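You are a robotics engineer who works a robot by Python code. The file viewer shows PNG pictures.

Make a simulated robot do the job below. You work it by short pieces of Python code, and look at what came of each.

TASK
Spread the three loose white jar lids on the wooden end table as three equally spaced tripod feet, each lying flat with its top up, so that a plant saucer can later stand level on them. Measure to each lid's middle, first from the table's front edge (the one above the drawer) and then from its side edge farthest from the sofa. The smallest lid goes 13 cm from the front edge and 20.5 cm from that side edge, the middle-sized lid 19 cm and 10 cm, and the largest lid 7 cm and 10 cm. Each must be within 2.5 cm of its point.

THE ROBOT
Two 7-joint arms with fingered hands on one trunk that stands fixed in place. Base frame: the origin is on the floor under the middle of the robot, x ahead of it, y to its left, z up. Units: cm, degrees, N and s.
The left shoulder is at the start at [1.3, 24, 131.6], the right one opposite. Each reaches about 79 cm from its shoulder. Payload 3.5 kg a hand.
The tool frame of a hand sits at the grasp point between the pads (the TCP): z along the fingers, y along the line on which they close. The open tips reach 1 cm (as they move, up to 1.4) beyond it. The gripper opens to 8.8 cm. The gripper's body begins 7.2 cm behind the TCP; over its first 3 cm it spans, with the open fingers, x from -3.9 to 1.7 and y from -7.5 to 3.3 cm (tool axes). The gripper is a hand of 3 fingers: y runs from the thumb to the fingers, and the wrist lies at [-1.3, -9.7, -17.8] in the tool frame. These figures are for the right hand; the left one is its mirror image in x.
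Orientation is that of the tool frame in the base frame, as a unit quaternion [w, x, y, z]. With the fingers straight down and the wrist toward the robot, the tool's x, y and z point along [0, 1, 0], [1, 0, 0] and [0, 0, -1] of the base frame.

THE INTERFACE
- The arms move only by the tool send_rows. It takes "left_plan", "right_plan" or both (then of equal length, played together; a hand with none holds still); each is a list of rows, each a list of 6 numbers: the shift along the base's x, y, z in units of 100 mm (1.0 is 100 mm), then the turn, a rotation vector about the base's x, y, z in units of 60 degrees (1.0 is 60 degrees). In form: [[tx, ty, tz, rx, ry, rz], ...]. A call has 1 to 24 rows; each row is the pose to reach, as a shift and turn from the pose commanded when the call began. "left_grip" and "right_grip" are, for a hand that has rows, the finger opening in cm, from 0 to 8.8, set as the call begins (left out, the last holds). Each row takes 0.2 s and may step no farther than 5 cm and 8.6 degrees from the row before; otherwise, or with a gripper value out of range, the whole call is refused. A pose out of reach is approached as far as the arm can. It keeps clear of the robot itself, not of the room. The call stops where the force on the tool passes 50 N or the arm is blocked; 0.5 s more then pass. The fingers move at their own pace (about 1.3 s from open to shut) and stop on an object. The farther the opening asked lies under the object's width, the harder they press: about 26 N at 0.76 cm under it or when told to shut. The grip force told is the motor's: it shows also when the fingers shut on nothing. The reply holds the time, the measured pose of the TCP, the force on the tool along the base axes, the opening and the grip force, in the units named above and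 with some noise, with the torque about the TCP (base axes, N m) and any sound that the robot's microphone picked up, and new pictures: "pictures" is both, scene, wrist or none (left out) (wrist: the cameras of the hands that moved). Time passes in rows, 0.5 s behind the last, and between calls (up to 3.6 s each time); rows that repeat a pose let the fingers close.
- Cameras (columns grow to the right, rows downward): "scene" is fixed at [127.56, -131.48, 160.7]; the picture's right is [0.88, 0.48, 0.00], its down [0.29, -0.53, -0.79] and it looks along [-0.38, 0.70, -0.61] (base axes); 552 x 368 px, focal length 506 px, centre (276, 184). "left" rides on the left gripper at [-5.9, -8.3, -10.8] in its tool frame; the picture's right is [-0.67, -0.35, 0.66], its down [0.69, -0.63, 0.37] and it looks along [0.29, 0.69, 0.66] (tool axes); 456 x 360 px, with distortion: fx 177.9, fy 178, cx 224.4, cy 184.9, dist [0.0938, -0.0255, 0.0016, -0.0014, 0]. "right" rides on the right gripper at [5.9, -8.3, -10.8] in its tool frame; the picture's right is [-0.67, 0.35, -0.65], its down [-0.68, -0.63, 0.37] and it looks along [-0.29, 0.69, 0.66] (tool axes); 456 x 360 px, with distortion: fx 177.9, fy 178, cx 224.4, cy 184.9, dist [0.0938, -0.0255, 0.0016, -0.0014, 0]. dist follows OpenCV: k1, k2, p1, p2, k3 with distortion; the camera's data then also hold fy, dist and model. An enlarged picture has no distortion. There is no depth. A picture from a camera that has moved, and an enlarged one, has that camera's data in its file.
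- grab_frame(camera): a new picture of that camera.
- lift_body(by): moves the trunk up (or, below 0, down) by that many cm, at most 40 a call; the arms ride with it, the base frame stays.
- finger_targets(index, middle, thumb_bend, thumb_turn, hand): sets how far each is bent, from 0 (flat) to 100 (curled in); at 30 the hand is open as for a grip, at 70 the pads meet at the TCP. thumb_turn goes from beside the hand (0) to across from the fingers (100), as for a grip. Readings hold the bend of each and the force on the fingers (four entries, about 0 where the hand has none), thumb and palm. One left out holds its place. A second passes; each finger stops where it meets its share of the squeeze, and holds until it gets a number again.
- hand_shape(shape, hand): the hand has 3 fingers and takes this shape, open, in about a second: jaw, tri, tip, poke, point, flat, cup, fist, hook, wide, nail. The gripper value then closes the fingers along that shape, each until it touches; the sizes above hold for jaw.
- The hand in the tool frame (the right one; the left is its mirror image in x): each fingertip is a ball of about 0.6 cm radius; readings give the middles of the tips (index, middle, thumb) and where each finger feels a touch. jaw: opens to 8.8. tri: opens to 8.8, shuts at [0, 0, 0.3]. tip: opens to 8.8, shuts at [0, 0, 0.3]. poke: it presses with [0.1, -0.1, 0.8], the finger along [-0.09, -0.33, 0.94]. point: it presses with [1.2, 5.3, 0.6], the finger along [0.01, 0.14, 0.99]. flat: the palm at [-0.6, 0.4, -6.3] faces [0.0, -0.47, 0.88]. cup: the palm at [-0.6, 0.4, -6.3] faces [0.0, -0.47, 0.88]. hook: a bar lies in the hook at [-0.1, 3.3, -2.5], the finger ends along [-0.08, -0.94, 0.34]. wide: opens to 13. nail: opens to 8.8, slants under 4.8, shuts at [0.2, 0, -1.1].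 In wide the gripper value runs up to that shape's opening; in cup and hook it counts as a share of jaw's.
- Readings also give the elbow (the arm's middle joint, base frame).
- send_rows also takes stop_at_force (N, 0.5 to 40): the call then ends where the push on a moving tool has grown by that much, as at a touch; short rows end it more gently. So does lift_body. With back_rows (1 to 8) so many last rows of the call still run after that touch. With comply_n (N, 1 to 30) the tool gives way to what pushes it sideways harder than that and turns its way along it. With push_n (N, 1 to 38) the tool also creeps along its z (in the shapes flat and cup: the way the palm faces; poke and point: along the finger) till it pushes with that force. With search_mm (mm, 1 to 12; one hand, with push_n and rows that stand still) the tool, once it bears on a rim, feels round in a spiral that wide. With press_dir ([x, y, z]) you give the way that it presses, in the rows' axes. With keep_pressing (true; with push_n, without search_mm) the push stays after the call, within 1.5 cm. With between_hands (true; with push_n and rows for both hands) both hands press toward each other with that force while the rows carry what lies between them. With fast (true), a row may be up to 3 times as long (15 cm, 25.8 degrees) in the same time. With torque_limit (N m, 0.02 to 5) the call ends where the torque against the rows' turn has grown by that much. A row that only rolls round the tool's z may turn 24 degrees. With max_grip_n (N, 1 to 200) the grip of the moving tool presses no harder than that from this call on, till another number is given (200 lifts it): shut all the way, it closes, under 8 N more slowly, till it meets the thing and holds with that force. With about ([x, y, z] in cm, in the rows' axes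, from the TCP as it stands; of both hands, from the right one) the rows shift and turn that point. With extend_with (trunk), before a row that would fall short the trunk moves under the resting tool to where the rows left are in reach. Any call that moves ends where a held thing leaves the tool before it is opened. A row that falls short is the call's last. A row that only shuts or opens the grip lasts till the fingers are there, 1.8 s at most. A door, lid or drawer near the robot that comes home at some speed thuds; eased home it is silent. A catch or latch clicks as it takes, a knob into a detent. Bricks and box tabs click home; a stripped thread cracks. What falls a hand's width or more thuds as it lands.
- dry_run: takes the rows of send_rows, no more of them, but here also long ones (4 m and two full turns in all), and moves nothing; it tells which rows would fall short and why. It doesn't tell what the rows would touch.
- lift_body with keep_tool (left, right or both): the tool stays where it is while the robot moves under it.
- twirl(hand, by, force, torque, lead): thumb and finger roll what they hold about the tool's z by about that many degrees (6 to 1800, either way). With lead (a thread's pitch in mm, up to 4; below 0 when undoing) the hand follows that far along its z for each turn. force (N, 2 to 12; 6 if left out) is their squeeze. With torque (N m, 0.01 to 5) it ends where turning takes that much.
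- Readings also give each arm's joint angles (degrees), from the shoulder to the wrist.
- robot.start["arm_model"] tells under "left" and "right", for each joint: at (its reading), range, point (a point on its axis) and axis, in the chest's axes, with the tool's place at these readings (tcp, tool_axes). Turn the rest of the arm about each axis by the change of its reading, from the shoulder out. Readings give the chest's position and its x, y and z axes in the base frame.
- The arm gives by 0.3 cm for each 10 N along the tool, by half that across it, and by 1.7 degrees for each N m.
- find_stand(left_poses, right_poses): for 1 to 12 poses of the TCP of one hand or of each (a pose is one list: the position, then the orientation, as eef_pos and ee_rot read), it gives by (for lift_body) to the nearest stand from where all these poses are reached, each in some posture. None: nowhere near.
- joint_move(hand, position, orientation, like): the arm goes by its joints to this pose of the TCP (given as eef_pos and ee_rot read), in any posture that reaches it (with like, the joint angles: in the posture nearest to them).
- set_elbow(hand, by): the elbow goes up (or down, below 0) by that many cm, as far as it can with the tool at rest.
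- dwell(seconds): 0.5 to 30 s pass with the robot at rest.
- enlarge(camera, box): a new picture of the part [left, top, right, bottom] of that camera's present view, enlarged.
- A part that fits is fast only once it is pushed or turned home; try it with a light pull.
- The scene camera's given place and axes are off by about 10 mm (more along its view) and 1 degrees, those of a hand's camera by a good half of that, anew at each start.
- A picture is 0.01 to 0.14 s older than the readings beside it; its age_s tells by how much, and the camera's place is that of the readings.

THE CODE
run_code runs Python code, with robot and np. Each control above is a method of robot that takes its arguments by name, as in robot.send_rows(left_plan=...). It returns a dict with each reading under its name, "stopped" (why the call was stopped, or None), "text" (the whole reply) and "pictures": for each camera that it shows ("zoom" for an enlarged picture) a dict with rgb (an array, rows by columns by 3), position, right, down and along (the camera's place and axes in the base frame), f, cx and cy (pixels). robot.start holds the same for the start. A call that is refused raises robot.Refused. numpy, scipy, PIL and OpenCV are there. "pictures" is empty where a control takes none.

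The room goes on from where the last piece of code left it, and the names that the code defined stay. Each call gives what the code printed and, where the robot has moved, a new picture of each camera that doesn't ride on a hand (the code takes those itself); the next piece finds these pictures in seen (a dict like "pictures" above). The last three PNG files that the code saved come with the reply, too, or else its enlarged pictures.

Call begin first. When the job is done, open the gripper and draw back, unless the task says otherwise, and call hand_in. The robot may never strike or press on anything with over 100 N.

Request:
begin()

```text
The code runs in /workdir/runs/start0.
t: 0.0
left_eef_pos: [27.66, -4.13, 86.44]
left_ee_rot: [-0.001, 0.707, 0.707, 0.0]
left_force: [0.7, -0.8, -1.1]
left_wrist_torque: [-0.01, 0.01, -0.01]
left_finger_gap: 8.75
left_finger_force: 0.1
left_shape: jaw
left_bend: [30.0, 30.0, 30.0, 97.0]
left_finger forces: [0.0, 0.0, 0.0, 0.0, 0.1, 0.1]
left_fingertips: [[-0.54, 4.87, 0.21], [0.82, 5.02, 0.25], [0.04, -4.95, 0.2]]
left_joint angles: [-2.1, -1.9, -55.9, 99.6, -5.6, -93.2, 83.3]
left_elbow: [1.54, 20.57, 101.52]
right_eef_pos: [27.75, -41.67, 81.37]
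right_ee_rot: [0.0, 0.706, 0.708, 0.0]
right_force: [0.9, 0.3, -0.5]
right_wrist_torque: [0.01, 0.02, -0.01]
right_finger_gap: 8.76
right_finger_force: 0.1
right_shape: jaw
right_bend: [30.0, 30.0, 30.0, 97.0]
right_finger forces: [0.0, 0.0, 0.1, 0.0, 0.1, 0.0]
right_fingertips: [[0.51, 4.91, 0.23], [-0.9, 4.96, 0.3], [0.0, -4.96, 0.12]]
right_joint angles: [-22.8, 46.2, -11.1, 100.3, 38.8, -36.0, 25.8]
right_elbow: [-7.32, -45.1, 111.39]
trunk travel left (down, up): [-39.0, 6.5]
chest position: [-2.72, -0.12, 132.43]
chest axes: [[0.9999, 0.0, -0.0123], [0.0, 1.0, 0.0016], [0.0123, -0.0016, 0.9999]]
at 0 s; pictures: scene
```

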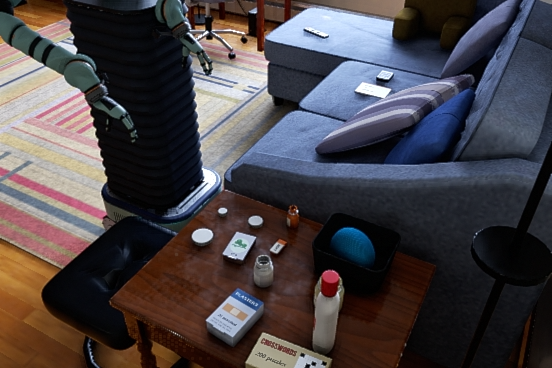

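```python
import numpy as np, cv2, json
from PIL import Image
print(robot.start.keys())
for k,v in robot.start['pictures'].items():
    print(k,{a:b for a,b in v.items() if a!='rgb'})
print(robot.start['arm_model'])
def save(p,name,s=1):
    im=Image.fromarray(p['rgb'])
    if s!=1: im=im.resize((int(im.width*s),int(im.height*s)),Image.LANCZOS)
    im.save(name)
r=robot.enlarge(camera='scene',box=[100,170,460,368]); z1=r['pictures']['zoom']; save(z1,'z1.png'); print(z1['rgb'].shape,{a:b for a,b in z1.items() if a!='rgb'})
r=robot.grab_frame(camera='left'); pl=r['pictures']['left']; save(pl,'l.png',2);print({a:b for a,b in pl.items() if a!='rgb'})
r=robot.grab_frame(camera='right'); pr=r['pictures']['right']; save(pr,'r.png',2)
```

```text
dict_keys(['stopped', 'text', 't', 'left_eef_pos', 'left_ee_rot', 'left_force', 'left_wrist_torque', 'left_finger_gap', 'left_finger_force', 'left_shape', 'left_bend', 'left_finger forces', 'left_fingertips', 'left_joint angles', 'left_elbow', 'right_eef_pos', 'right_ee_rot', 'right_force', 'right_wrist_torque', 'right_finger_gap', 'right_finger_force', 'right_shape', 'right_bend', 'right_finger forces', 'right_fingertips', 'right_joint angles', 'right_elbow', 'trunk travel left (down, up)', 'chest position', 'chest axes', 'pictures', 'arm_model'])
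scene {'position': array([ 127.56, -131.48,  160.7 ]), 'right': array([0.8777, 0.4793, 0.    ]), 'down': array([ 0.2909, -0.5326, -0.7948]), 'along': array([-0.3809,  0.6975, -0.6069]), 'f': 505.5, 'cx': 276.0, 'cy': 184.0, 'age_s': 0.063}
right {'position': array([ 19.49, -35.9 ,  92.1 ]), 'right': array([ 0.3487, -0.6698,  0.6555]), 'down': array([-0.6294, -0.6856, -0.3657]), 'along': array([ 0.6944, -0.285 , -0.6608]), 'f': 177.9, 'cx': 224.4, 'cy': 184.9, 'fy': 178.0, 'dist': array([ 0.0938, -0.0255,  0.0016, -0.0014,  0.    ]), 'model': 'radial', 'age_s': 0.034}
left {'position': array([ 19.35, -10.1 ,  97.01]), 'right': array([-0.3487, -0.6689, -0.6564]), 'down': array([-0.6302,  0.6858, -0.3641]), 'along': array([ 0.6938,  0.2866, -0.6607]), 'f': 177.9, 'cx': 224.4, 'cy': 184.9, 'fy': 178.0, 'dist': array([ 0.0938, -0.0255,  0.0016, -0.0014,  0.    ]), 'model': 'radial', 'age_s': 0.03}
{'left': {'at': [-2.07, -1.88, -55.94, 99.6, -5.59, -93.18, 83.27], 'range': [[-66.0, 170.0], [-23.0, 147.0], [-147.0, 147.0], [2.0, 144.0], [-164.0, 164.0], [-164.0, 164.0], [-172.0, 172.0]], 'point': [[4.02, 17.51, -0.71], [3.95, 24.25, -0.72], [3.64, 23.93, -9.74], [4.56, 20.83, -30.77], [9.92, 12.98, -32.01], [20.95, -2.67, -28.6], [24.31, -2.67, -32.95]], 'axis': [[0.0, -0.9558, -0.294], [0.9993, 0.0106, -0.0347], [0.0343, 0.0345, 0.9988], [-0.8213, -0.5685, 0.0478], [-0.5672, 0.8047, -0.1753], [-0.9863, -0.1019, -0.1294], [-0.611, 0.0009, 0.7916]], 'slides': [False, False, False, False, False, False, False], 'tcp': [30.84, -3.95, -46.27], 'tool_axes': [[-0.0002, 1.0, -0.0013], [0.9999, 0.0002, 0.0116], [0.0116, -0.0013, -0.9999]]}, 'right': {'at': [-22.84, 46.23, -11.12, 100.26, 38.81, -35.99, 25.8], 'range': [[-66.0, 170.0], [-23.0, 147.0], [-147.0, 147.0], [2.0, 144.0], [-164.0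, 164.0], [-164.0, 164.0], [-172.0, 172.0]], 'point': [[4.02, -17.09, -0.66], [3.25, -23.79, -0.5], [0.18, -30.14, -6.14], [-4.47, -44.89, -20.75], [3.38, -45.53, -26.23], [21.16, -42.67, -33.56], [24.52, -42.68, -37.91]], 'axis': [[0.0, -0.9549, 0.297], [-0.9216, 0.1153, 0.3706], [-0.3394, -0.7028, -0.6252], [0.3626, -0.711, 0.6025], [0.9145, 0.147, -0.3768], [0.6048, -0.7794, -0.1637], [0.611, -0.0014, -0.7916]], 'slides': [False, False, False, False, False, False, False], 'tcp': [31.05, -41.44, -51.23], 'tool_axes': [[-0.0011, 1.0, -0.0025], [0.9999, 0.0011, 0.0116], [0.0116, -0.0025, -0.9999]]}}
(368, 552, 3) {'position': array([ 127.56, -131.48,  160.7 ]), 'right': array([0.8777, 0.4793, 0.    ]), 'down': array([ 0.2909, -0.5326, -0.7948]), 'along': array([-0.3809,  0.6975, -0.6069]), 'f': 775.2, 'cx': 269.9, 'cy': 85.9, 'age_s': 0.063}
{'position': array([ 19.35, -10.1 ,  97.01]), 'right': array([-0.3487, -0.6689, -0.6564]), 'down': array([-0.6302,  0.6858, -0.3641]), 'along': array([ 0.6938,  0.2866, -0.6607]), 'f': 177.9, 'cx': 224.4, 'cy': 184.9, 'fy': 178.0, 'dist': array([ 0.0938, -0.0255,  0.0016, -0.0014,  0.    ]), 'model': 'radial', 'age_s': 0.03}
at 0 s; pictures: z1.png, l.png, r.png
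```

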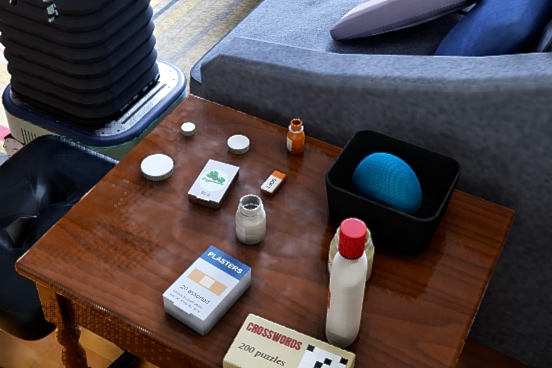

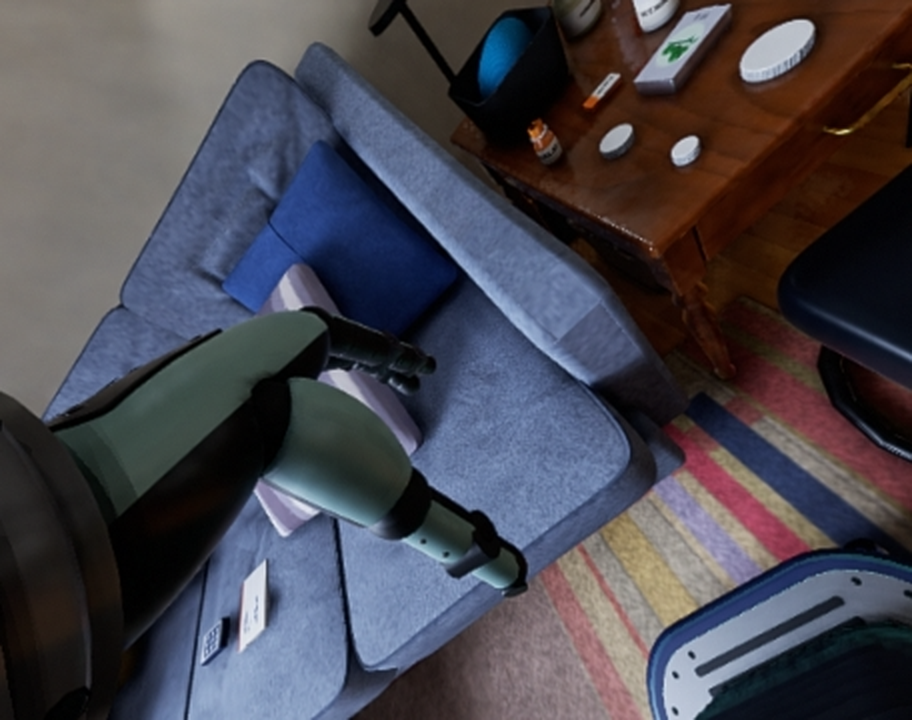

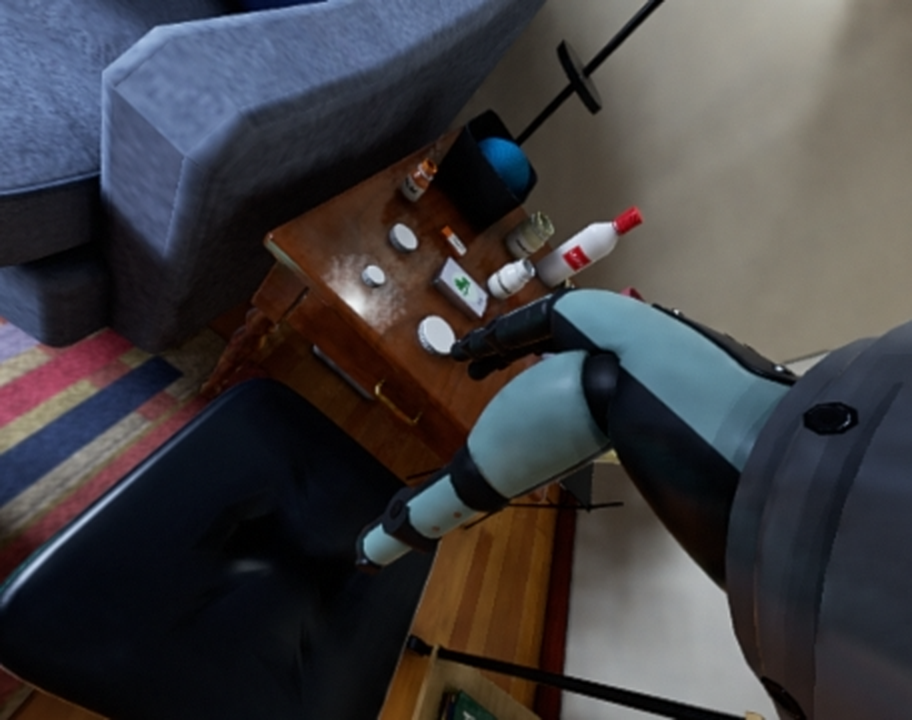

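```python
from scipy.spatial.transform import Rotation as Rot
def ray(p,u,v):
    if 'dist' in p and p.get('dist') is not None and np.any(p['dist']):
        K=np.array([[p['f'],0,p['cx']],[0,p.get('fy',p['f']),p['cy']],[0,0,1.]])
        x,y=cv2.undistortPointsIter(np.array([[[u,v]]],float),K,np.array(p['dist']),None,None,(3,100,1e-9))[0,0]
    else:
        x,y=(u-p['cx'])/p['f'],(v-p['cy'])/p['f']
    d=x*np.array(p['right'])+y*np.array(p['down'])+np.array(p['along'])
    return np.array(p['position']),d/np.linalg.norm(d)
def onz(p,u,v,z):
    o,d=ray(p,u,v); return o+d*(z-o[2])/d[2]
def tri(obs):
    A=np.zeros((3,3));b=np.zeros(3);rs=[]
    for p,u,v in obs:
        o,d=ray(p,u,v);M=np.eye(3)-np.outer(d,d);A+=M;b+=M@o;rs.append((o,M))
    X=np.linalg.solve(A,b)
    return X,[round(float(np.linalg.norm(M@(X-o))),2) for o,M in rs]
def proj(p,X):
    X=np.atleast_2d(X)-p['position']
    c=np.stack([X@p['right'],X@p['down'],X@p['along']],1)
    K=np.array([[p['f'],0,p['cx']],[0,p.get('fy',p['f']),p['cy']],[0,0,1.]])
    d=np.array(p['dist']) if 'dist' in p else np.zeros(5)
    return cv2.projectPoints(c,np.zeros(3),np.zeros(3),K,d)[0][:,0]
np.set_printoptions(precision=2,suppress=True)
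for n,a,b,c in [('small',(188,127),(686,149),(373,274)),('mid',(238,142),(617,139),(403,236)),('large',(157,165),(777,48),(436,335)),('corner',(191,94),(656,251),(268,236))]:
    print(n,tri([(z1,*a),(pl,b[0]/2,b[1]/2),(pr,c[0]/2,c[1]/2)]))
r=robot.enlarge(camera='scene',box=[170,185,320,285]); z2=r['pictures']['zoom']; save(z2,'z2.png',2)
r=robot.enlarge(camera='scene',box=[90,220,312,368]); z3=r['pictures']['zoom']; save(z3,'z3.png',2)
r=robot.enlarge(camera='right',box=[120,60,330,240]); z4=r['pictures']['zoom']; save(z4,'z4.png',2)
```

```text
small (array([ 56.15, -34.19,  59.23]), [0.56, 0.38, 0.23])
mid (array([ 67.12, -33.17,  59.13]), [0.49, 0.22, 0.27])
large (array([ 57.16, -46.06,  59.05]), [0.77, 0.46, 0.33])
corner (array([ 49.58, -23.85,  57.8 ]), [0.17, 0.3, 0.28])
at 0 s; pictures: z2.png, z3.png, z4.png
```

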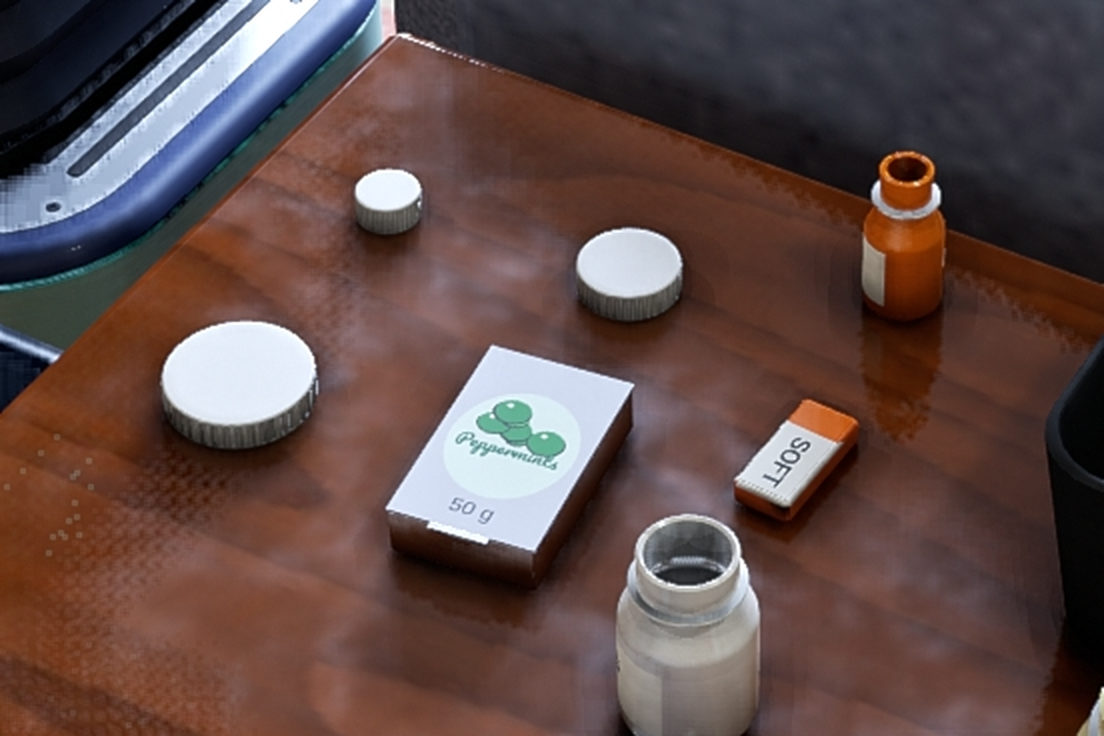

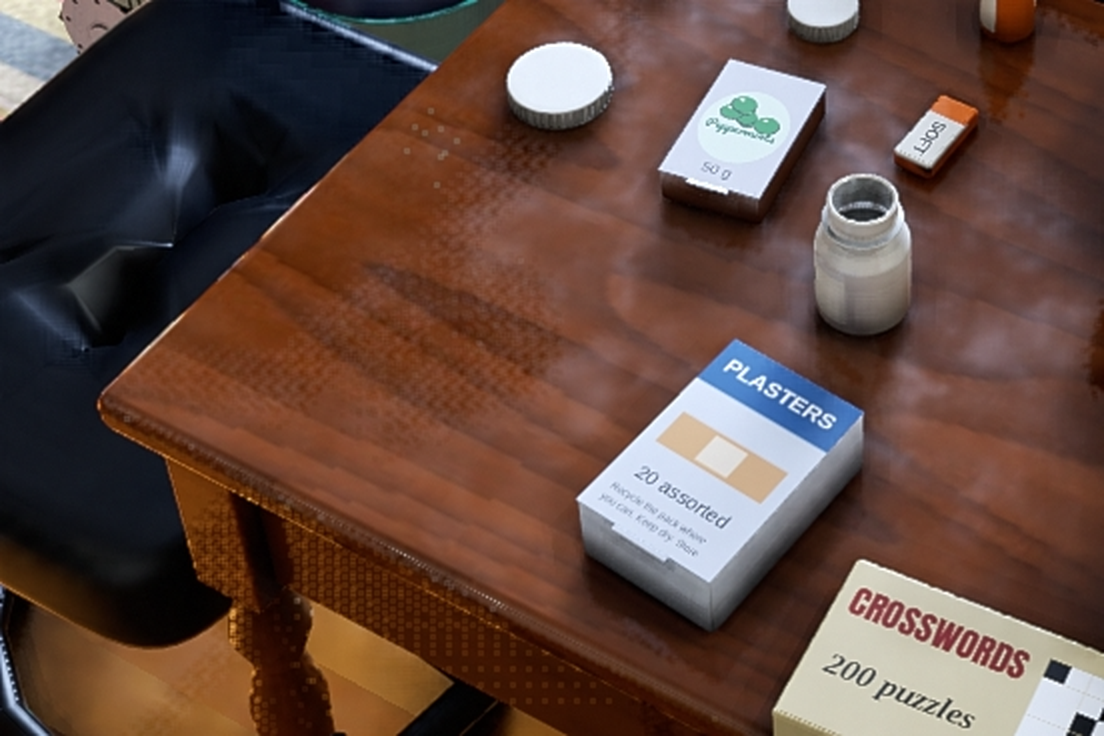

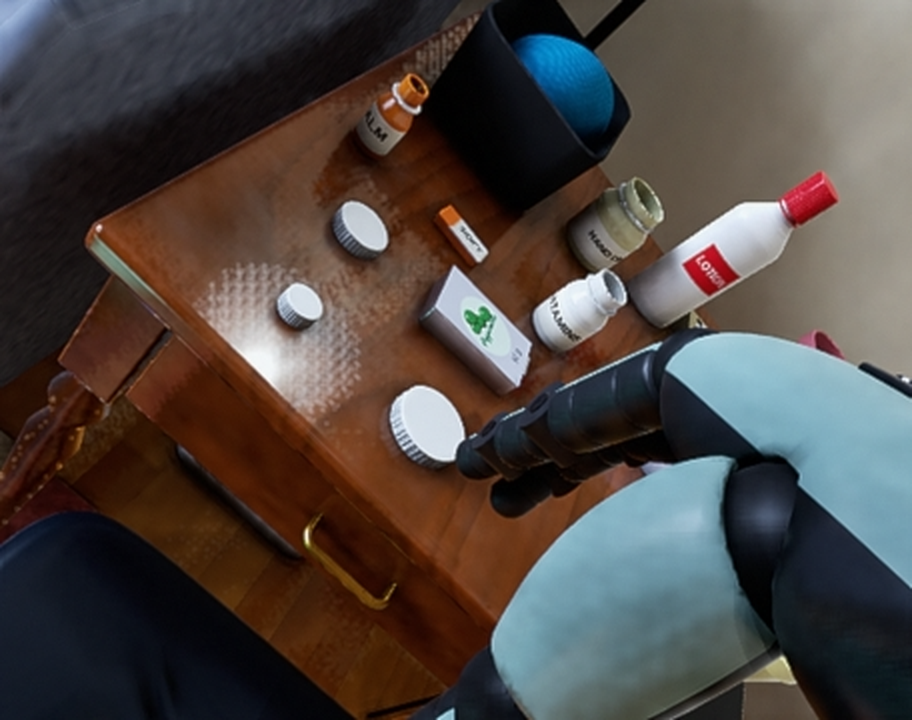

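```python
def topdown(p,z,x0=40,x1=110,y0=-90,y1=-15,s=12,grid=True):
    # image up = +x, left = +y
    H=int((x1-x0)*s);W=int((y1-y0)*s)
    xs=x1-(np.arange(H)+.5)/s; ys=y1-(np.arange(W)+.5)/s
    X,Y=np.meshgrid(xs,ys,indexing='ij')
    P=np.stack([X.ravel(),Y.ravel(),np.full(X.size,z)],1)-p['position']
    cx,cy,cz=P@p['right'],P@p['down'],P@p['along']
    x=cx/cz;y=cy/cz
    if 'dist' in p:
        k1,k2,p1,p2,k3=p['dist'];r2=x*x+y*y;f=1+k1*r2+k2*r2*r2+k3*r2**3
        x,y=x*f+2*p1*x*y+p2*(r2+2*x*x),y*f+p1*(r2+2*y*y)+2*p2*x*y
        cz=np.where(r2>3,-1,cz)
    u=np.where(cz>0,x*p['f']+p['cx'],-10).reshape(H,W).astype(np.float32);v=(y*p.get('fy',p['f'])+p['cy']).reshape(H,W).astype(np.float32)
    im=cv2.remap(p['rgb'],u,v,cv2.INTER_CUBIC)
    if grid:
        ov=im.copy()
        for gx in range(int(np.ceil(x0/5)*5),int(x1)+1,5):
            r_=int((x1-gx)*s);cv2.line(ov,(0,r_),(W,r_),(0,255,255),1);cv2.putText(im,str(gx),(2,r_-2),0,.45,(255,255,0),1);cv2.putText(ov,str(gx),(2,r_-2),0,.45,(255,255,0),1)
        for gy in range(int(np.ceil(y0/5)*5),int(y1)+1,5):
            c_=int((y1-gy)*s);cv2.line(ov,(c_,0),(c_,H),(0,255,255),1);cv2.putText(im,str(gy),(c_+2,12),0,.45,(255,255,0),1);cv2.putText(ov,str(gy),(c_+2,12),0,.45,(255,255,0),1)
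        im=cv2.addWeighted(im,.7,ov,.3,0)
    return im
r=robot.enlarge(camera='scene',box=[100,168,400,368]); z5=r['pictures']['zoom']
Image.fromarray(topdown(z5,57.8)).save('t1.png')
Image.fromarray(topdown(z4,57.8)).save('t2.png')
print(onz(z3,101/2,403/2,57.8),onz(z2,397/2,35/2,57.8))
```

```text
[ 49.34 -77.21  57.8 ] [ 49.38 -24.22  57.8 ]
at 0 s; pictures: t1.png, t2.png
```

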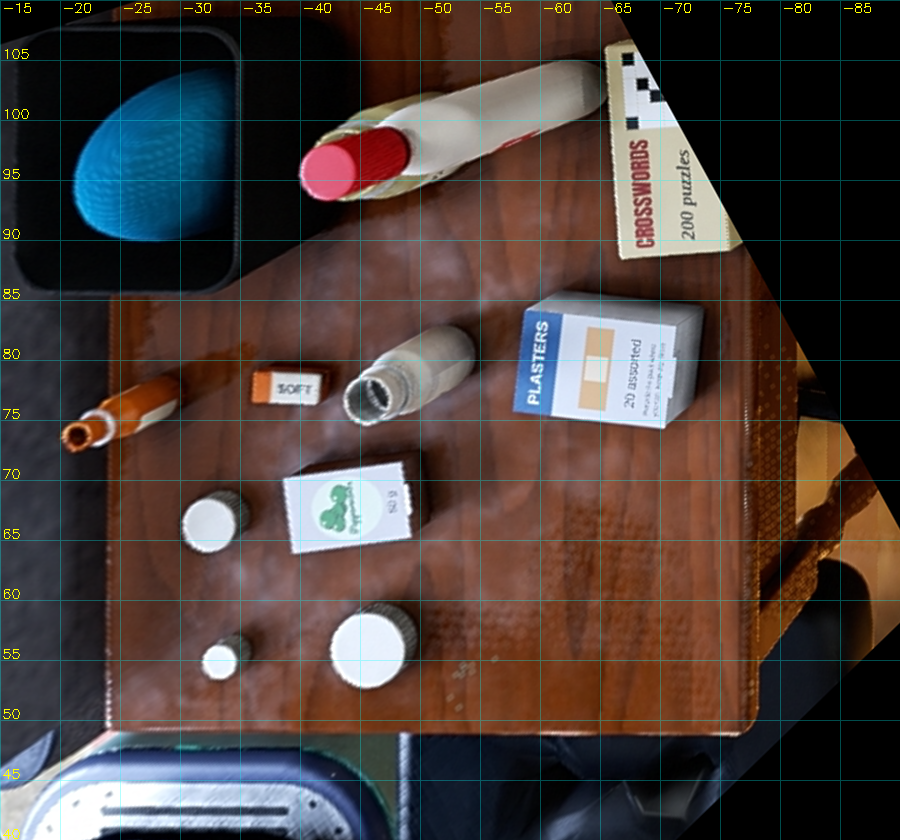

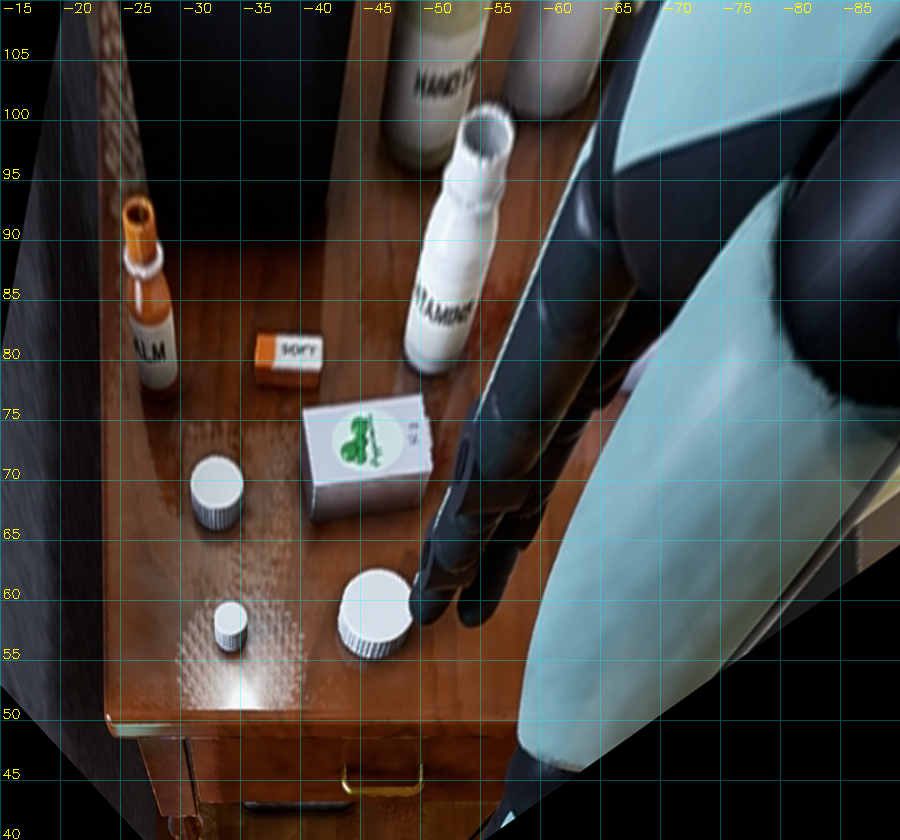

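```python
R0=np.array([[0,1,0],[1,0,0],[0,0,-1.]]).T
def quat(R):
    q=Rot.from_matrix(R).as_quat(); return [float(q[3]),float(q[0]),float(q[1]),float(q[2])]
def mat(q): return Rot.from_quat([q[1],q[2],q[3],q[0]]).as_matrix()
def ori(yaw,pitch=0):
    # yaw about z; pitch>0 tilts the fingers outward (forward)
    return Rot.from_euler('z',yaw,degrees=True).as_matrix()@Rot.from_euler('y',-pitch,degrees=True).as_matrix()@R0
pts={'s0':(56.1,-34.2),'m0':(67.1,-33.2),'l0':(57.1,-46),'s1':(62.5,-57),'m1':(68.5,-67.5),'l1':(56.5,-67.5)}
for n,(x,y) in pts.items():
    for yaw in (0,-30):
        r=robot.find_stand(right_poses=[[x,y,58.8]+quat(ori(yaw)),[x,y,66]+quat(ori(yaw))])
        print(n,yaw,r['text'])
```

```text
s0 0 by: -30.0
s0 -30 by: -30.0
m0 0 by: -30.0
m0 -30 by: -30.0
l0 0 by: -30.0
l0 -30 by: -30.0
s1 0 by: None
s1 -30 by: None
m1 0 by: None
m1 -30 by: None
l1 0 by: None
l1 -30 by: None
at 0 s; pictures: scene
```

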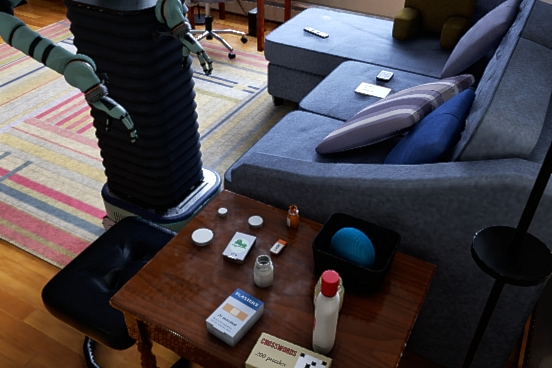

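```python
import time
t0=time.time()
for n in ('m1','l1','s1'):
    x,y=pts[n]
    for yaw in (0,-20,-40,-60):
        out=[]
        for pitch in (0,10,20,30,40):
            r=robot.find_stand(right_poses=[[x,y,58.8]+quat(ori(yaw,pitch))])
            out.append(r['by'] if 'by' in r else r['text'])
        print(n,yaw,out)
print(time.time()-t0, r.keys())
```

```text
m1 0 [None, None, None, None, None]
m1 -20 [None, None, None, None, None]
m1 -40 [None, None, None, None, None]
m1 -60 [None, None, None, None, None]
l1 0 [None, None, None, None, None]
l1 -20 [None, None, None, None, None]
l1 -40 [None, None, -30.0, -30.0, -30.0]
l1 -60 [None, None, -30.0, -30.0, -30.0]
s1 0 [None, None, None, None, None]
s1 -20 [None, -30.0, -30.0, -30.0, -30.0]
s1 -40 [None, -30.0, -30.0, -30.0, -30.0]
s1 -60 [None, -30.0, -30.0, -30.0, -30.0]
5.499076843261719 dict_keys(['stopped', 'text', 'by', 'pictures'])
at 0 s; pictures: scene
```

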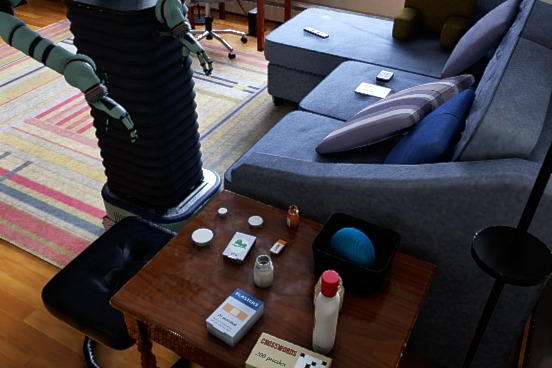

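```python
def show(r,h='right'):
    keys=[h+'_eef_pos',h+'_ee_rot',h+'_force',h+'_finger_gap',h+'_finger_force',h+'_joint angles',h+'_elbow']
    print('stopped',r['stopped'],{k.replace(h+'_',''):r.get(k) for k in keys})
# sofa arm / ottoman rough
print('sofa arm corner',tri([(pl,607/2,288/2),(pr,104/2,72/2)]))
r=robot.lift_body(by=-15,keep_tool='both'); print(r['text'])
```

```text
sofa arm corner (array([ 41.12, -15.24,  68.8 ]), [0.42, 0.42])
t: 0.7
left_eef_pos: [27.6, -4.29, 86.47]
left_ee_rot: [-0.001, 0.707, 0.707, 0.0]
left_force: [0.1, -0.5, 0.0]
left_wrist_torque: [-0.03, 0.03, 0.01]
left_finger_gap: 8.75
left_finger_force: 0.0
left_shape: jaw
left_bend: [30.0, 30.0, 30.0, 97.0]
left_finger forces: [0.0, 0.0, 0.0, 0.0, 0.0, 0.0]
left_fingertips: [[-0.54, 4.87, 0.21], [0.82, 5.02, 0.25], [0.04, -4.95, 0.2]]
left_joint angles: [-2.2, -2.1, -55.8, 100.3, -5.5, -93.9, 82.9]
left_elbow: [1.41, 20.43, 101.49]
left hand out of reach, approached as far as the arm can: row 1
right_eef_pos: [27.77, -41.69, 81.38]
right_ee_rot: [-0.001, 0.706, 0.708, 0.0]
right_force: [0.4, -0.3, 0.1]
right_wrist_torque: [0.02, -0.01, -0.01]
right_finger_gap: 8.77
right_finger_force: 0.1
right_shape: jaw
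right_bend: [30.0, 30.0, 30.0, 97.0]
right_finger forces: [0.0, 0.0, 0.1, 0.1, 0.0, 0.0]
right_fingertips: [[0.51, 4.91, 0.23], [-0.9, 4.96, 0.3], [0.0, -4.96, 0.12]]
right_joint angles: [-23.1, 46.6, -10.8, 101.0, 39.1, -36.5, 26.2]
right_elbow: [-7.33, -45.12, 111.65]
trunk travel left (down, up): [-38.4, 7.1]
chest position: [-2.45, -0.21, 132.13]
chest axes: [[0.9999, 0.0, -0.0136], [0.0, 1.0, 0.0017], [0.0136, -0.0017, 0.9999]]
at 1 s; pictures: scene
```

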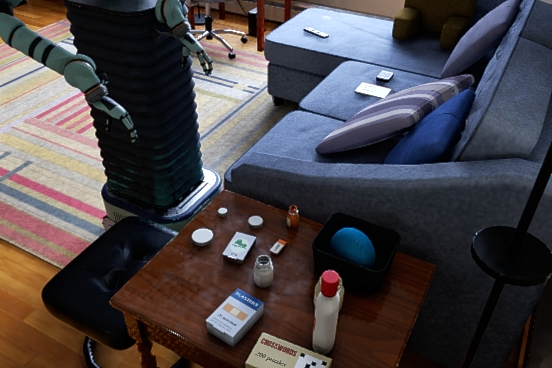

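```python
state={}
def upd(r):
    for k,v in r.items():
        if k not in('pictures','text'): state[k]=v
    return r
upd(r)
def pose(h='right'):
    return np.array(state[h+'_eef_pos']),mat(state[h+'_ee_rot'])
def rows_to(p,R=None,h='right',step=3.0,astep=6.0,hold=0,frm=None):
    p0,Ra=frm if frm is not None else pose(h)
    d=np.array(p,float)-p0
    rv=np.zeros(3) if R is None else Rot.from_matrix(R@Ra.T).as_rotvec(degrees=True)
    n=max(1,int(np.ceil(max(np.linalg.norm(d)/step,np.linalg.norm(rv)/astep))))
    rows=[list(map(float,np.r_[d*i/n/10,rv*i/n/60])) for i in range(1,n+1)]
    return rows+[rows[-1]]*hold
def go(p,R=None,h='right',step=3.0,astep=6.0,hold=0,verbose=True,**kw):
    while True:
        rows=rows_to(p,R,h,step,astep,hold)
        last=len(rows)<=24
        r=upd(robot.send_rows(**{h+'_plan':rows[:24]},**kw))
        short=[l for l in r['text'].split('\n') if 'reach' in l or 'sound' in l or 'short' in l]
        if short: print('!!',short)
        if last or r['stopped'] or short: break
    if verbose: show(r,h)
    return r
print(robot.dry_run(left_plan=rows_to([36,28,100],h='left',step=4))['text'])
print(robot.dry_run(right_plan=rows_to([40,-45,98],h='right',step=4))['text'])
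```

```text
every row is in reach
left fingertips at the last pose, as now bent (base frame): [[40.9, 27.7, 99.6], [41.0, 29.1, 99.5], [31.0, 28.1, 99.7]]
every row is in reach
right fingertips at the last pose, as now bent (base frame): [[44.9, -44.4, 97.6], [45.0, -45.8, 97.5], [35.0, -44.9, 97.7]]
at 1 s; pictures: scene
```

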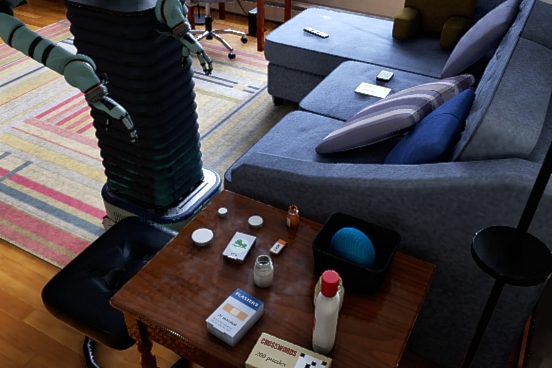

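```python
go([38,28,100],h='left'); go([42,-45,98],h='right')
r=upd(robot.lift_body(by=-15)); print(r['text'])
```

```text
stopped None {'eef_pos': [38.12, 28.06, 99.68], 'ee_rot': [-0.001, 0.707, 0.707, 0.0], 'force': [0.2, 0.2, -0.3], 'finger_gap': 8.75, 'finger_force': 0.1, 'joint angles': [1.0, 35.3, -8.0, 128.3, 53.1, -100.8, 58.1], 'elbow': [4.49, 40.93, 105.93]}
stopped None {'eef_pos': [42.16, -44.94, 98.03], 'ee_rot': [-0.001, 0.706, 0.708, 0.0], 'force': [-1.0, 0.1, 0.3], 'finger_gap': 8.77, 'finger_force': 0.1, 'joint angles': [0.1, 65.1, -8.6, 102.7, 68.4, -60.4, 35.6], 'elbow': [4.02, -51.02, 117.98]}
t: 9.2
left_eef_pos: [38.11, 28.11, 84.29]
left_ee_rot: [0.001, 0.707, 0.708, 0.001]
left_force: [-0.4, -0.2, -0.3]
left_wrist_torque: [0.01, -0.01, 0.0]
left_finger_gap: 8.78
left_finger_force: 0.1
left_shape: jaw
left_bend: [30.0, 30.0, 30.0, 97.0]
left_finger forces: [0.0, 0.0, 0.0, 0.0, 0.0, 0.0]
left_fingertips: [[-0.54, 4.87, 0.21], [0.82, 5.02, 0.25], [0.04, -4.95, 0.2]]
left_joint angles: [0.5, 43.4, -8.9, 135.0, 51.8, -96.4, 64.3]
left_elbow: [5.14, 44.43, 93.18]
right_eef_pos: [41.82, -44.7, 82.48]
right_ee_rot: [-0.002, 0.706, 0.708, -0.002]
right_force: [0.0, 0.3, -0.1]
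right_wrist_torque: [0.0, -0.04, 0.0]
right_finger_gap: 8.77
right_finger_force: 0.0
right_shape: jaw
right_bend: [30.0, 30.0, 30.0, 97.0]
right_finger forces: [0.1, 0.0, 0.0, 0.0, 0.1, 0.0]
right_fingertips: [[0.51, 4.91, 0.23], [-0.9, 4.96, 0.3], [0.0, -4.96, 0.12]]
right_joint angles: [-2.7, 78.3, -12.0, 109.4, 63.9, -47.2, 44.9]
right_elbow: [6.02, -53.56, 108.7]
trunk travel left (down, up): [-23.4, 22.1]
chest position: [0.88, -0.11, 116.88]
chest axes: [[0.9919, 0.0, -0.1274], [0.0, 1.0, 0.0005], [0.1274, -0.0005, 0.9919]]
at 9 s; pictures: scene
```

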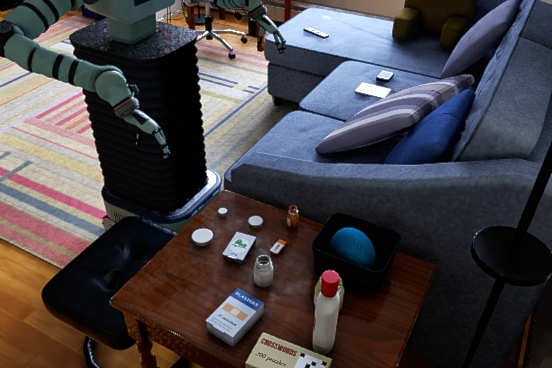

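```python
sc=seen['scene']
print('pillow tip',tri([(sc,316,150),(pl,420/2,448/2)]))
for z in (45,55): print(onz(sc,316,150,z),onz(sc,299,104,z))
go([50,32,92],h='left'); go([52,-50,92],h='right')
r=upd(robot.lift_body(by=-12)); print(r['stopped'],r['chest position'],r['chest axes'],r['trunk travel left (down, up)']); show(r); show(r,'left')
```

```text
pillow tip (array([60.55, 24.5 , 48.65]), [0.11, 0.11])
[58.36 29.75 45.  ] [34.49 61.77 45.  ]
[64.34 15.82 55.  ] [42.54 45.07 55.  ]
stopped None {'eef_pos': [49.96, 32.19, 92.66], 'ee_rot': [0.0, 0.707, 0.707, 0.0], 'force': [0.3, 0.1, 0.3], 'finger_gap': 8.78, 'finger_force': 0.1, 'joint angles': [25.0, 49.7, -5.3, 115.6, 71.7, -103.2, 61.5], 'elbow': [16.69, 45.78, 98.0]}
stopped None {'eef_pos': [52.22, -50.09, 92.16], 'ee_rot': [-0.002, 0.706, 0.708, -0.001], 'force': [0.7, 0.2, 0.4], 'finger_gap': 8.77, 'finger_force': 0.0, 'joint angles': [24.5, 80.1, -18.1, 88.3, 90.9, -60.1, 26.8], 'elbow': [13.99, -52.87, 110.95]}
None [6.32, 0.01, 103.49] [[0.9537, 0.0001, -0.3009], [0.0, 1.0, 0.0003], [0.3009, -0.0003, 0.9537]] [-11.4, 34.1]
stopped None {'eef_pos': [51.93, -50.17, 80.25], 'ee_rot': [0.001, 0.706, 0.708, -0.001], 'force': [0.3, -0.2, 0.3], 'finger_gap': 8.77, 'finger_force': 0.1, 'joint angles': [6.2, 102.8, -7.2, 99.7, 97.9, -38.8, 27.7], 'elbow': [14.68, -53.36, 106.91]}
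stopped None {'eef_pos': [49.85, 32.09, 80.53], 'ee_rot': [-0.002, 0.706, 0.708, -0.001], 'force': [0.1, -0.7, 0.3], 'finger_gap': 8.78, 'finger_force': 0.2, 'joint angles': [28.7, 80.9, -13.0, 128.2, 76.1, -82.6, 76.2], 'elbow': [18.99, 52.5, 96.36]}
at 15 s; pictures: scene
```

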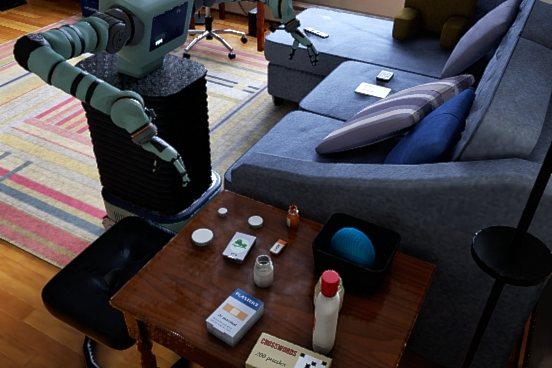

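```python
go([54,34,84],h='left'); go([56,-50,84],h='right')
r=upd(robot.lift_body(by=-11)); print(r['stopped'],r['chest position'],r['chest axes'],r['trunk travel left (down, up)']); show(r); show(r,'left')
for n in ('m1','l1','s1','m0','s0','l0'):
    x,y=pts[n]
    for yaw in (0,-20,-40,-60):
        out=[]
        for pitch in (0,10,20,30,40):
            r=robot.find_stand(right_poses=[[x,y,58.8]+quat(ori(yaw,pitch))])
            out.append(r['by'] if 'by' in r else r['text'])
        print(n,yaw,out)
```

```text
stopped None {'eef_pos': [54.17, 34.07, 83.84], 'ee_rot': [-0.001, 0.707, 0.708, 0.002], 'force': [0.1, 0.2, 0.0], 'finger_gap': 8.78, 'finger_force': 0.0, 'joint angles': [37.9, 80.6, -14.5, 118.9, 83.3, -84.2, 69.1], 'elbow': [20.97, 51.9, 97.62]}
stopped None {'eef_pos': [55.83, -49.9, 84.03], 'ee_rot': [0.0, 0.706, 0.708, -0.002], 'force': [-0.3, 0.0, 0.0], 'finger_gap': 8.77, 'finger_force': 0.1, 'joint angles': [26.5, 95.5, -13.1, 93.8, 101.2, -56.4, 28.7], 'elbow': [17.09, -53.16, 103.57]}
None [12.57, 0.07, 89.84] [[0.8622, -0.0001, -0.5065], [0.0001, 1.0, -0.0001], [0.5065, 0.0, 0.8622]] [-0.4, 45.1]
stopped None {'eef_pos': [55.53, -49.96, 73.23], 'ee_rot': [-0.001, 0.707, 0.707, 0.002], 'force': [0.4, 0.9, -0.6], 'finger_gap': 8.74, 'finger_force': 0.2, 'joint angles': [48.8, 129.9, -46.9, 107.1, 129.3, -25.5, 6.2], 'elbow': [20.2, -48.78, 103.3]}
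stopped None {'eef_pos': [54.07, 33.9, 73.1], 'ee_rot': [0.001, 0.707, 0.707, 0.002], 'force': [0.4, -0.5, -0.6], 'finger_gap': 8.78, 'finger_force': 0.0, 'joint angles': [38.3, 127.9, -19.7, 131.2, 83.2, -40.8, 75.7], 'elbow': [22.32, 48.55, 103.74]}
m1 0 [None, None, None, None, None]
m1 -20 [None, None, 0.0, 0.0, 0.0]
m1 -40 [None, 0.0, 0.0, 0.0, 0.0]
m1 -60 [None, None, 0.0, 0.0, 0.0]
l1 0 [0.0, 0.0, 0.0, 0.0, 0.0]
l1 -20 [0.0, 0.0, 0.0, 0.0, 0.0]
l1 -40 [0.0, 0.0, 0.0, 0.0, 0.0]
l1 -60 [0.0, 0.0, 0.0, 0.0, 0.0]
s1 0 [0.0, 0.0, 0.0, 0.0, 0.0]
s1 -20 [0.0, 0.0, 0.0, 0.0, 0.0]
s1 -40 [0.0, 0.0, 0.0, 0.0, 0.0]
s1 -60 [0.0, 0.0, 0.0, 0.0, 0.0]
m0 0 [0.0, 0.0, 0.0, 0.0, 0.0]
m0 -20 [0.0, 0.0, 0.0, 0.0, 0.0]
m0 -40 [0.0, 0.0, 0.0, 0.0, 0.0]
m0 -60 [0.0, 0.0, 0.0, 0.0, 0.0]
s0 0 [0.0, 0.0, 0.0, 0.0, 0.0]
s0 -20 [0.0, 0.0, 0.0, 0.0, 0.0]
s0 -40 [0.0, 0.0, 0.0, 0.0, 0.0]
s0 -60 [0.0, 0.0, 0.0, 0.0, 0.0]
l0 0 [0.0, 0.0, 0.0, 0.0, 0.0]
l0 -20 [0.0, 0.0, 0.0, 0.0, 0.0]
l0 -40 [0.0, 0.0, 0.0, 0.0, 0.0]
l0 -60 [0.0, 0.0, 0.0, 0.0, 0.0]
at 19 s; pictures: scene
```

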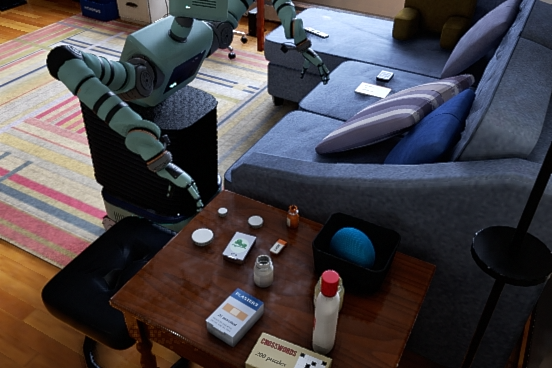

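```python
views=[]
def snap(name=None,s=2):
    r=robot.grab_frame(camera='right'); p=r['pictures']['right']; p['tcp']=np.array(state['right_eef_pos']); p['R']=mat(state['right_ee_rot']); views.append(p)
    if name: save(p,name,s)
    return p
robot.dwell(seconds=0.5)
pa=snap('a.png')
go([56,-62,76],ori(-20)); upd(robot.dwell(seconds=0.5)); pb=snap('b.png')
go([52,-70,76],ori(-30)); upd(robot.dwell(seconds=0.5)); pc=snap('c.png')
```

```text
stopped None {'eef_pos': [56.32, -62.02, 75.7], 'ee_rot': [-0.002, 0.818, 0.575, -0.001], 'force': [0.4, 0.0, 1.0], 'finger_gap': 8.74, 'finger_force': 0.0, 'joint angles': [46.1, 126.5, -46.8, 86.5, 134.8, -35.7, 13.5], 'elbow': [21.18, -49.68, 102.37]}
stopped None {'eef_pos': [51.85, -70.15, 76.06], 'ee_rot': [-0.001, 0.865, 0.501, -0.001], 'force': [0.2, -0.3, 0.0], 'finger_gap': 8.74, 'finger_force': 0.0, 'joint angles': [51.7, 126.4, -59.6, 76.5, 144.6, -36.9, 6.4], 'elbow': [20.41, -50.18, 101.7]}
at 24 s; pictures: scene, a.png, b.png, c.png
```

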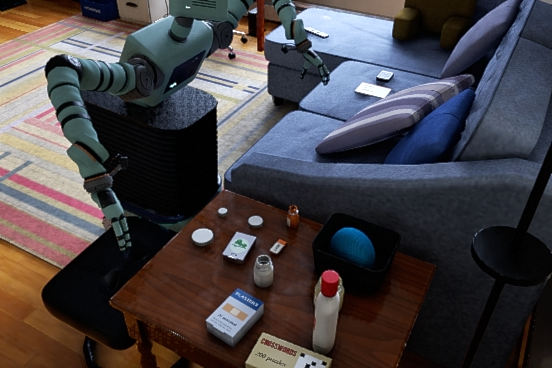

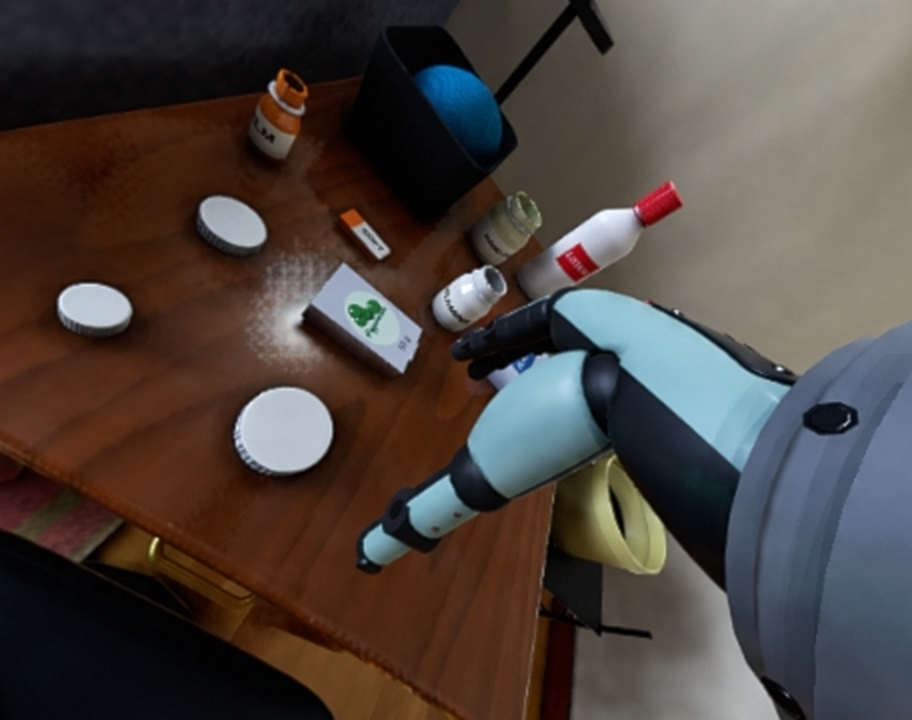

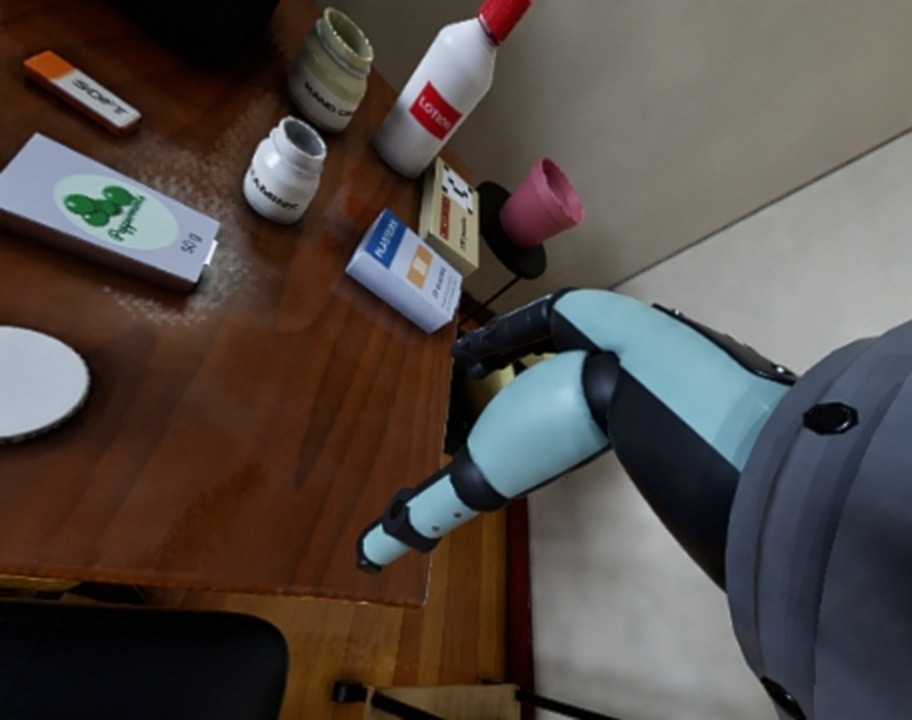

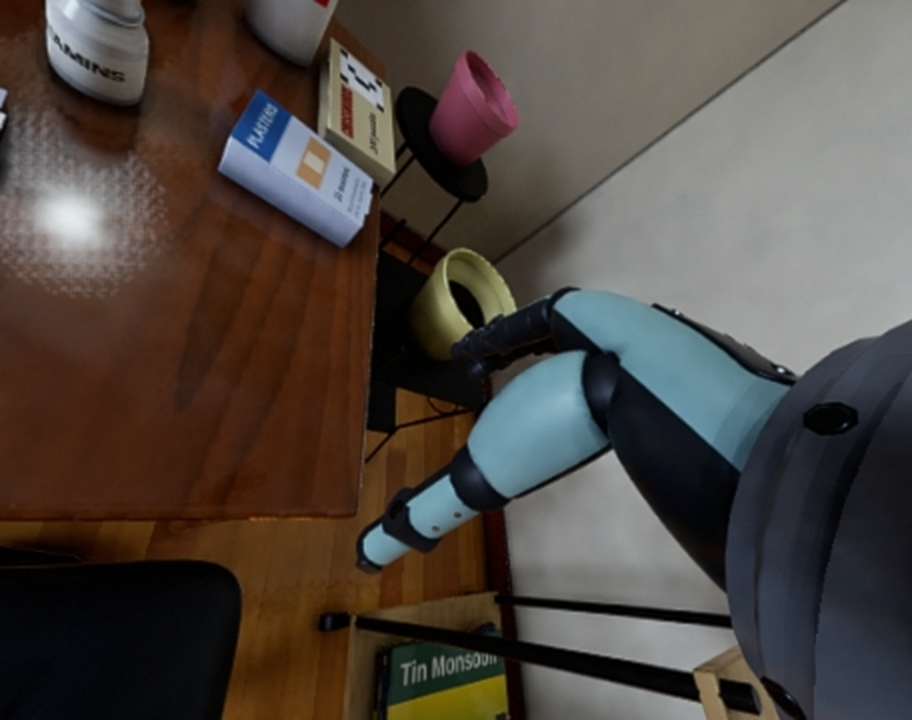

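```python
go([60,-60,70],ori(10)); upd(robot.dwell(seconds=0.5)); pd_=snap('d.png')
go([57,-46,68],ori(-10)); upd(robot.dwell(seconds=0.5)); pe=snap('e.png')
go([57,-36,69],ori(0)); upd(robot.dwell(seconds=0.5)); pf=snap('f.png')
```

```text
stopped None {'eef_pos': [59.95, -60.05, 70.26], 'ee_rot': [0.0, 0.646, 0.764, 0.0], 'force': [-0.8, 0.2, -0.6], 'finger_gap': 8.74, 'finger_force': 0.1, 'joint angles': [62.8, 109.1, -55.1, 72.4, 149.8, -48.8, -26.5], 'elbow': [24.16, -52.22, 94.59]}
stopped None {'eef_pos': [57.11, -45.78, 67.98], 'ee_rot': [0.001, 0.763, 0.646, -0.001], 'force': [-0.2, 0.2, 0.9], 'finger_gap': 8.74, 'finger_force': 0.0, 'joint angles': [50.1, 118.6, -43.1, 114.5, 81.0, -36.2, 63.9], 'elbow': [22.46, -51.34, 99.06]}
stopped None {'eef_pos': [56.98, -36.03, 68.88], 'ee_rot': [0.003, 0.708, 0.706, 0.001], 'force': [0.4, -0.2, 0.5], 'finger_gap': 8.74, 'finger_force': 0.1, 'joint angles': [52.9, 110.6, -34.3, 125.1, 78.2, -51.7, 72.0], 'elbow': [23.91, -52.1, 95.62]}
at 30 s; pictures: scene, d.png, e.png, f.png
```

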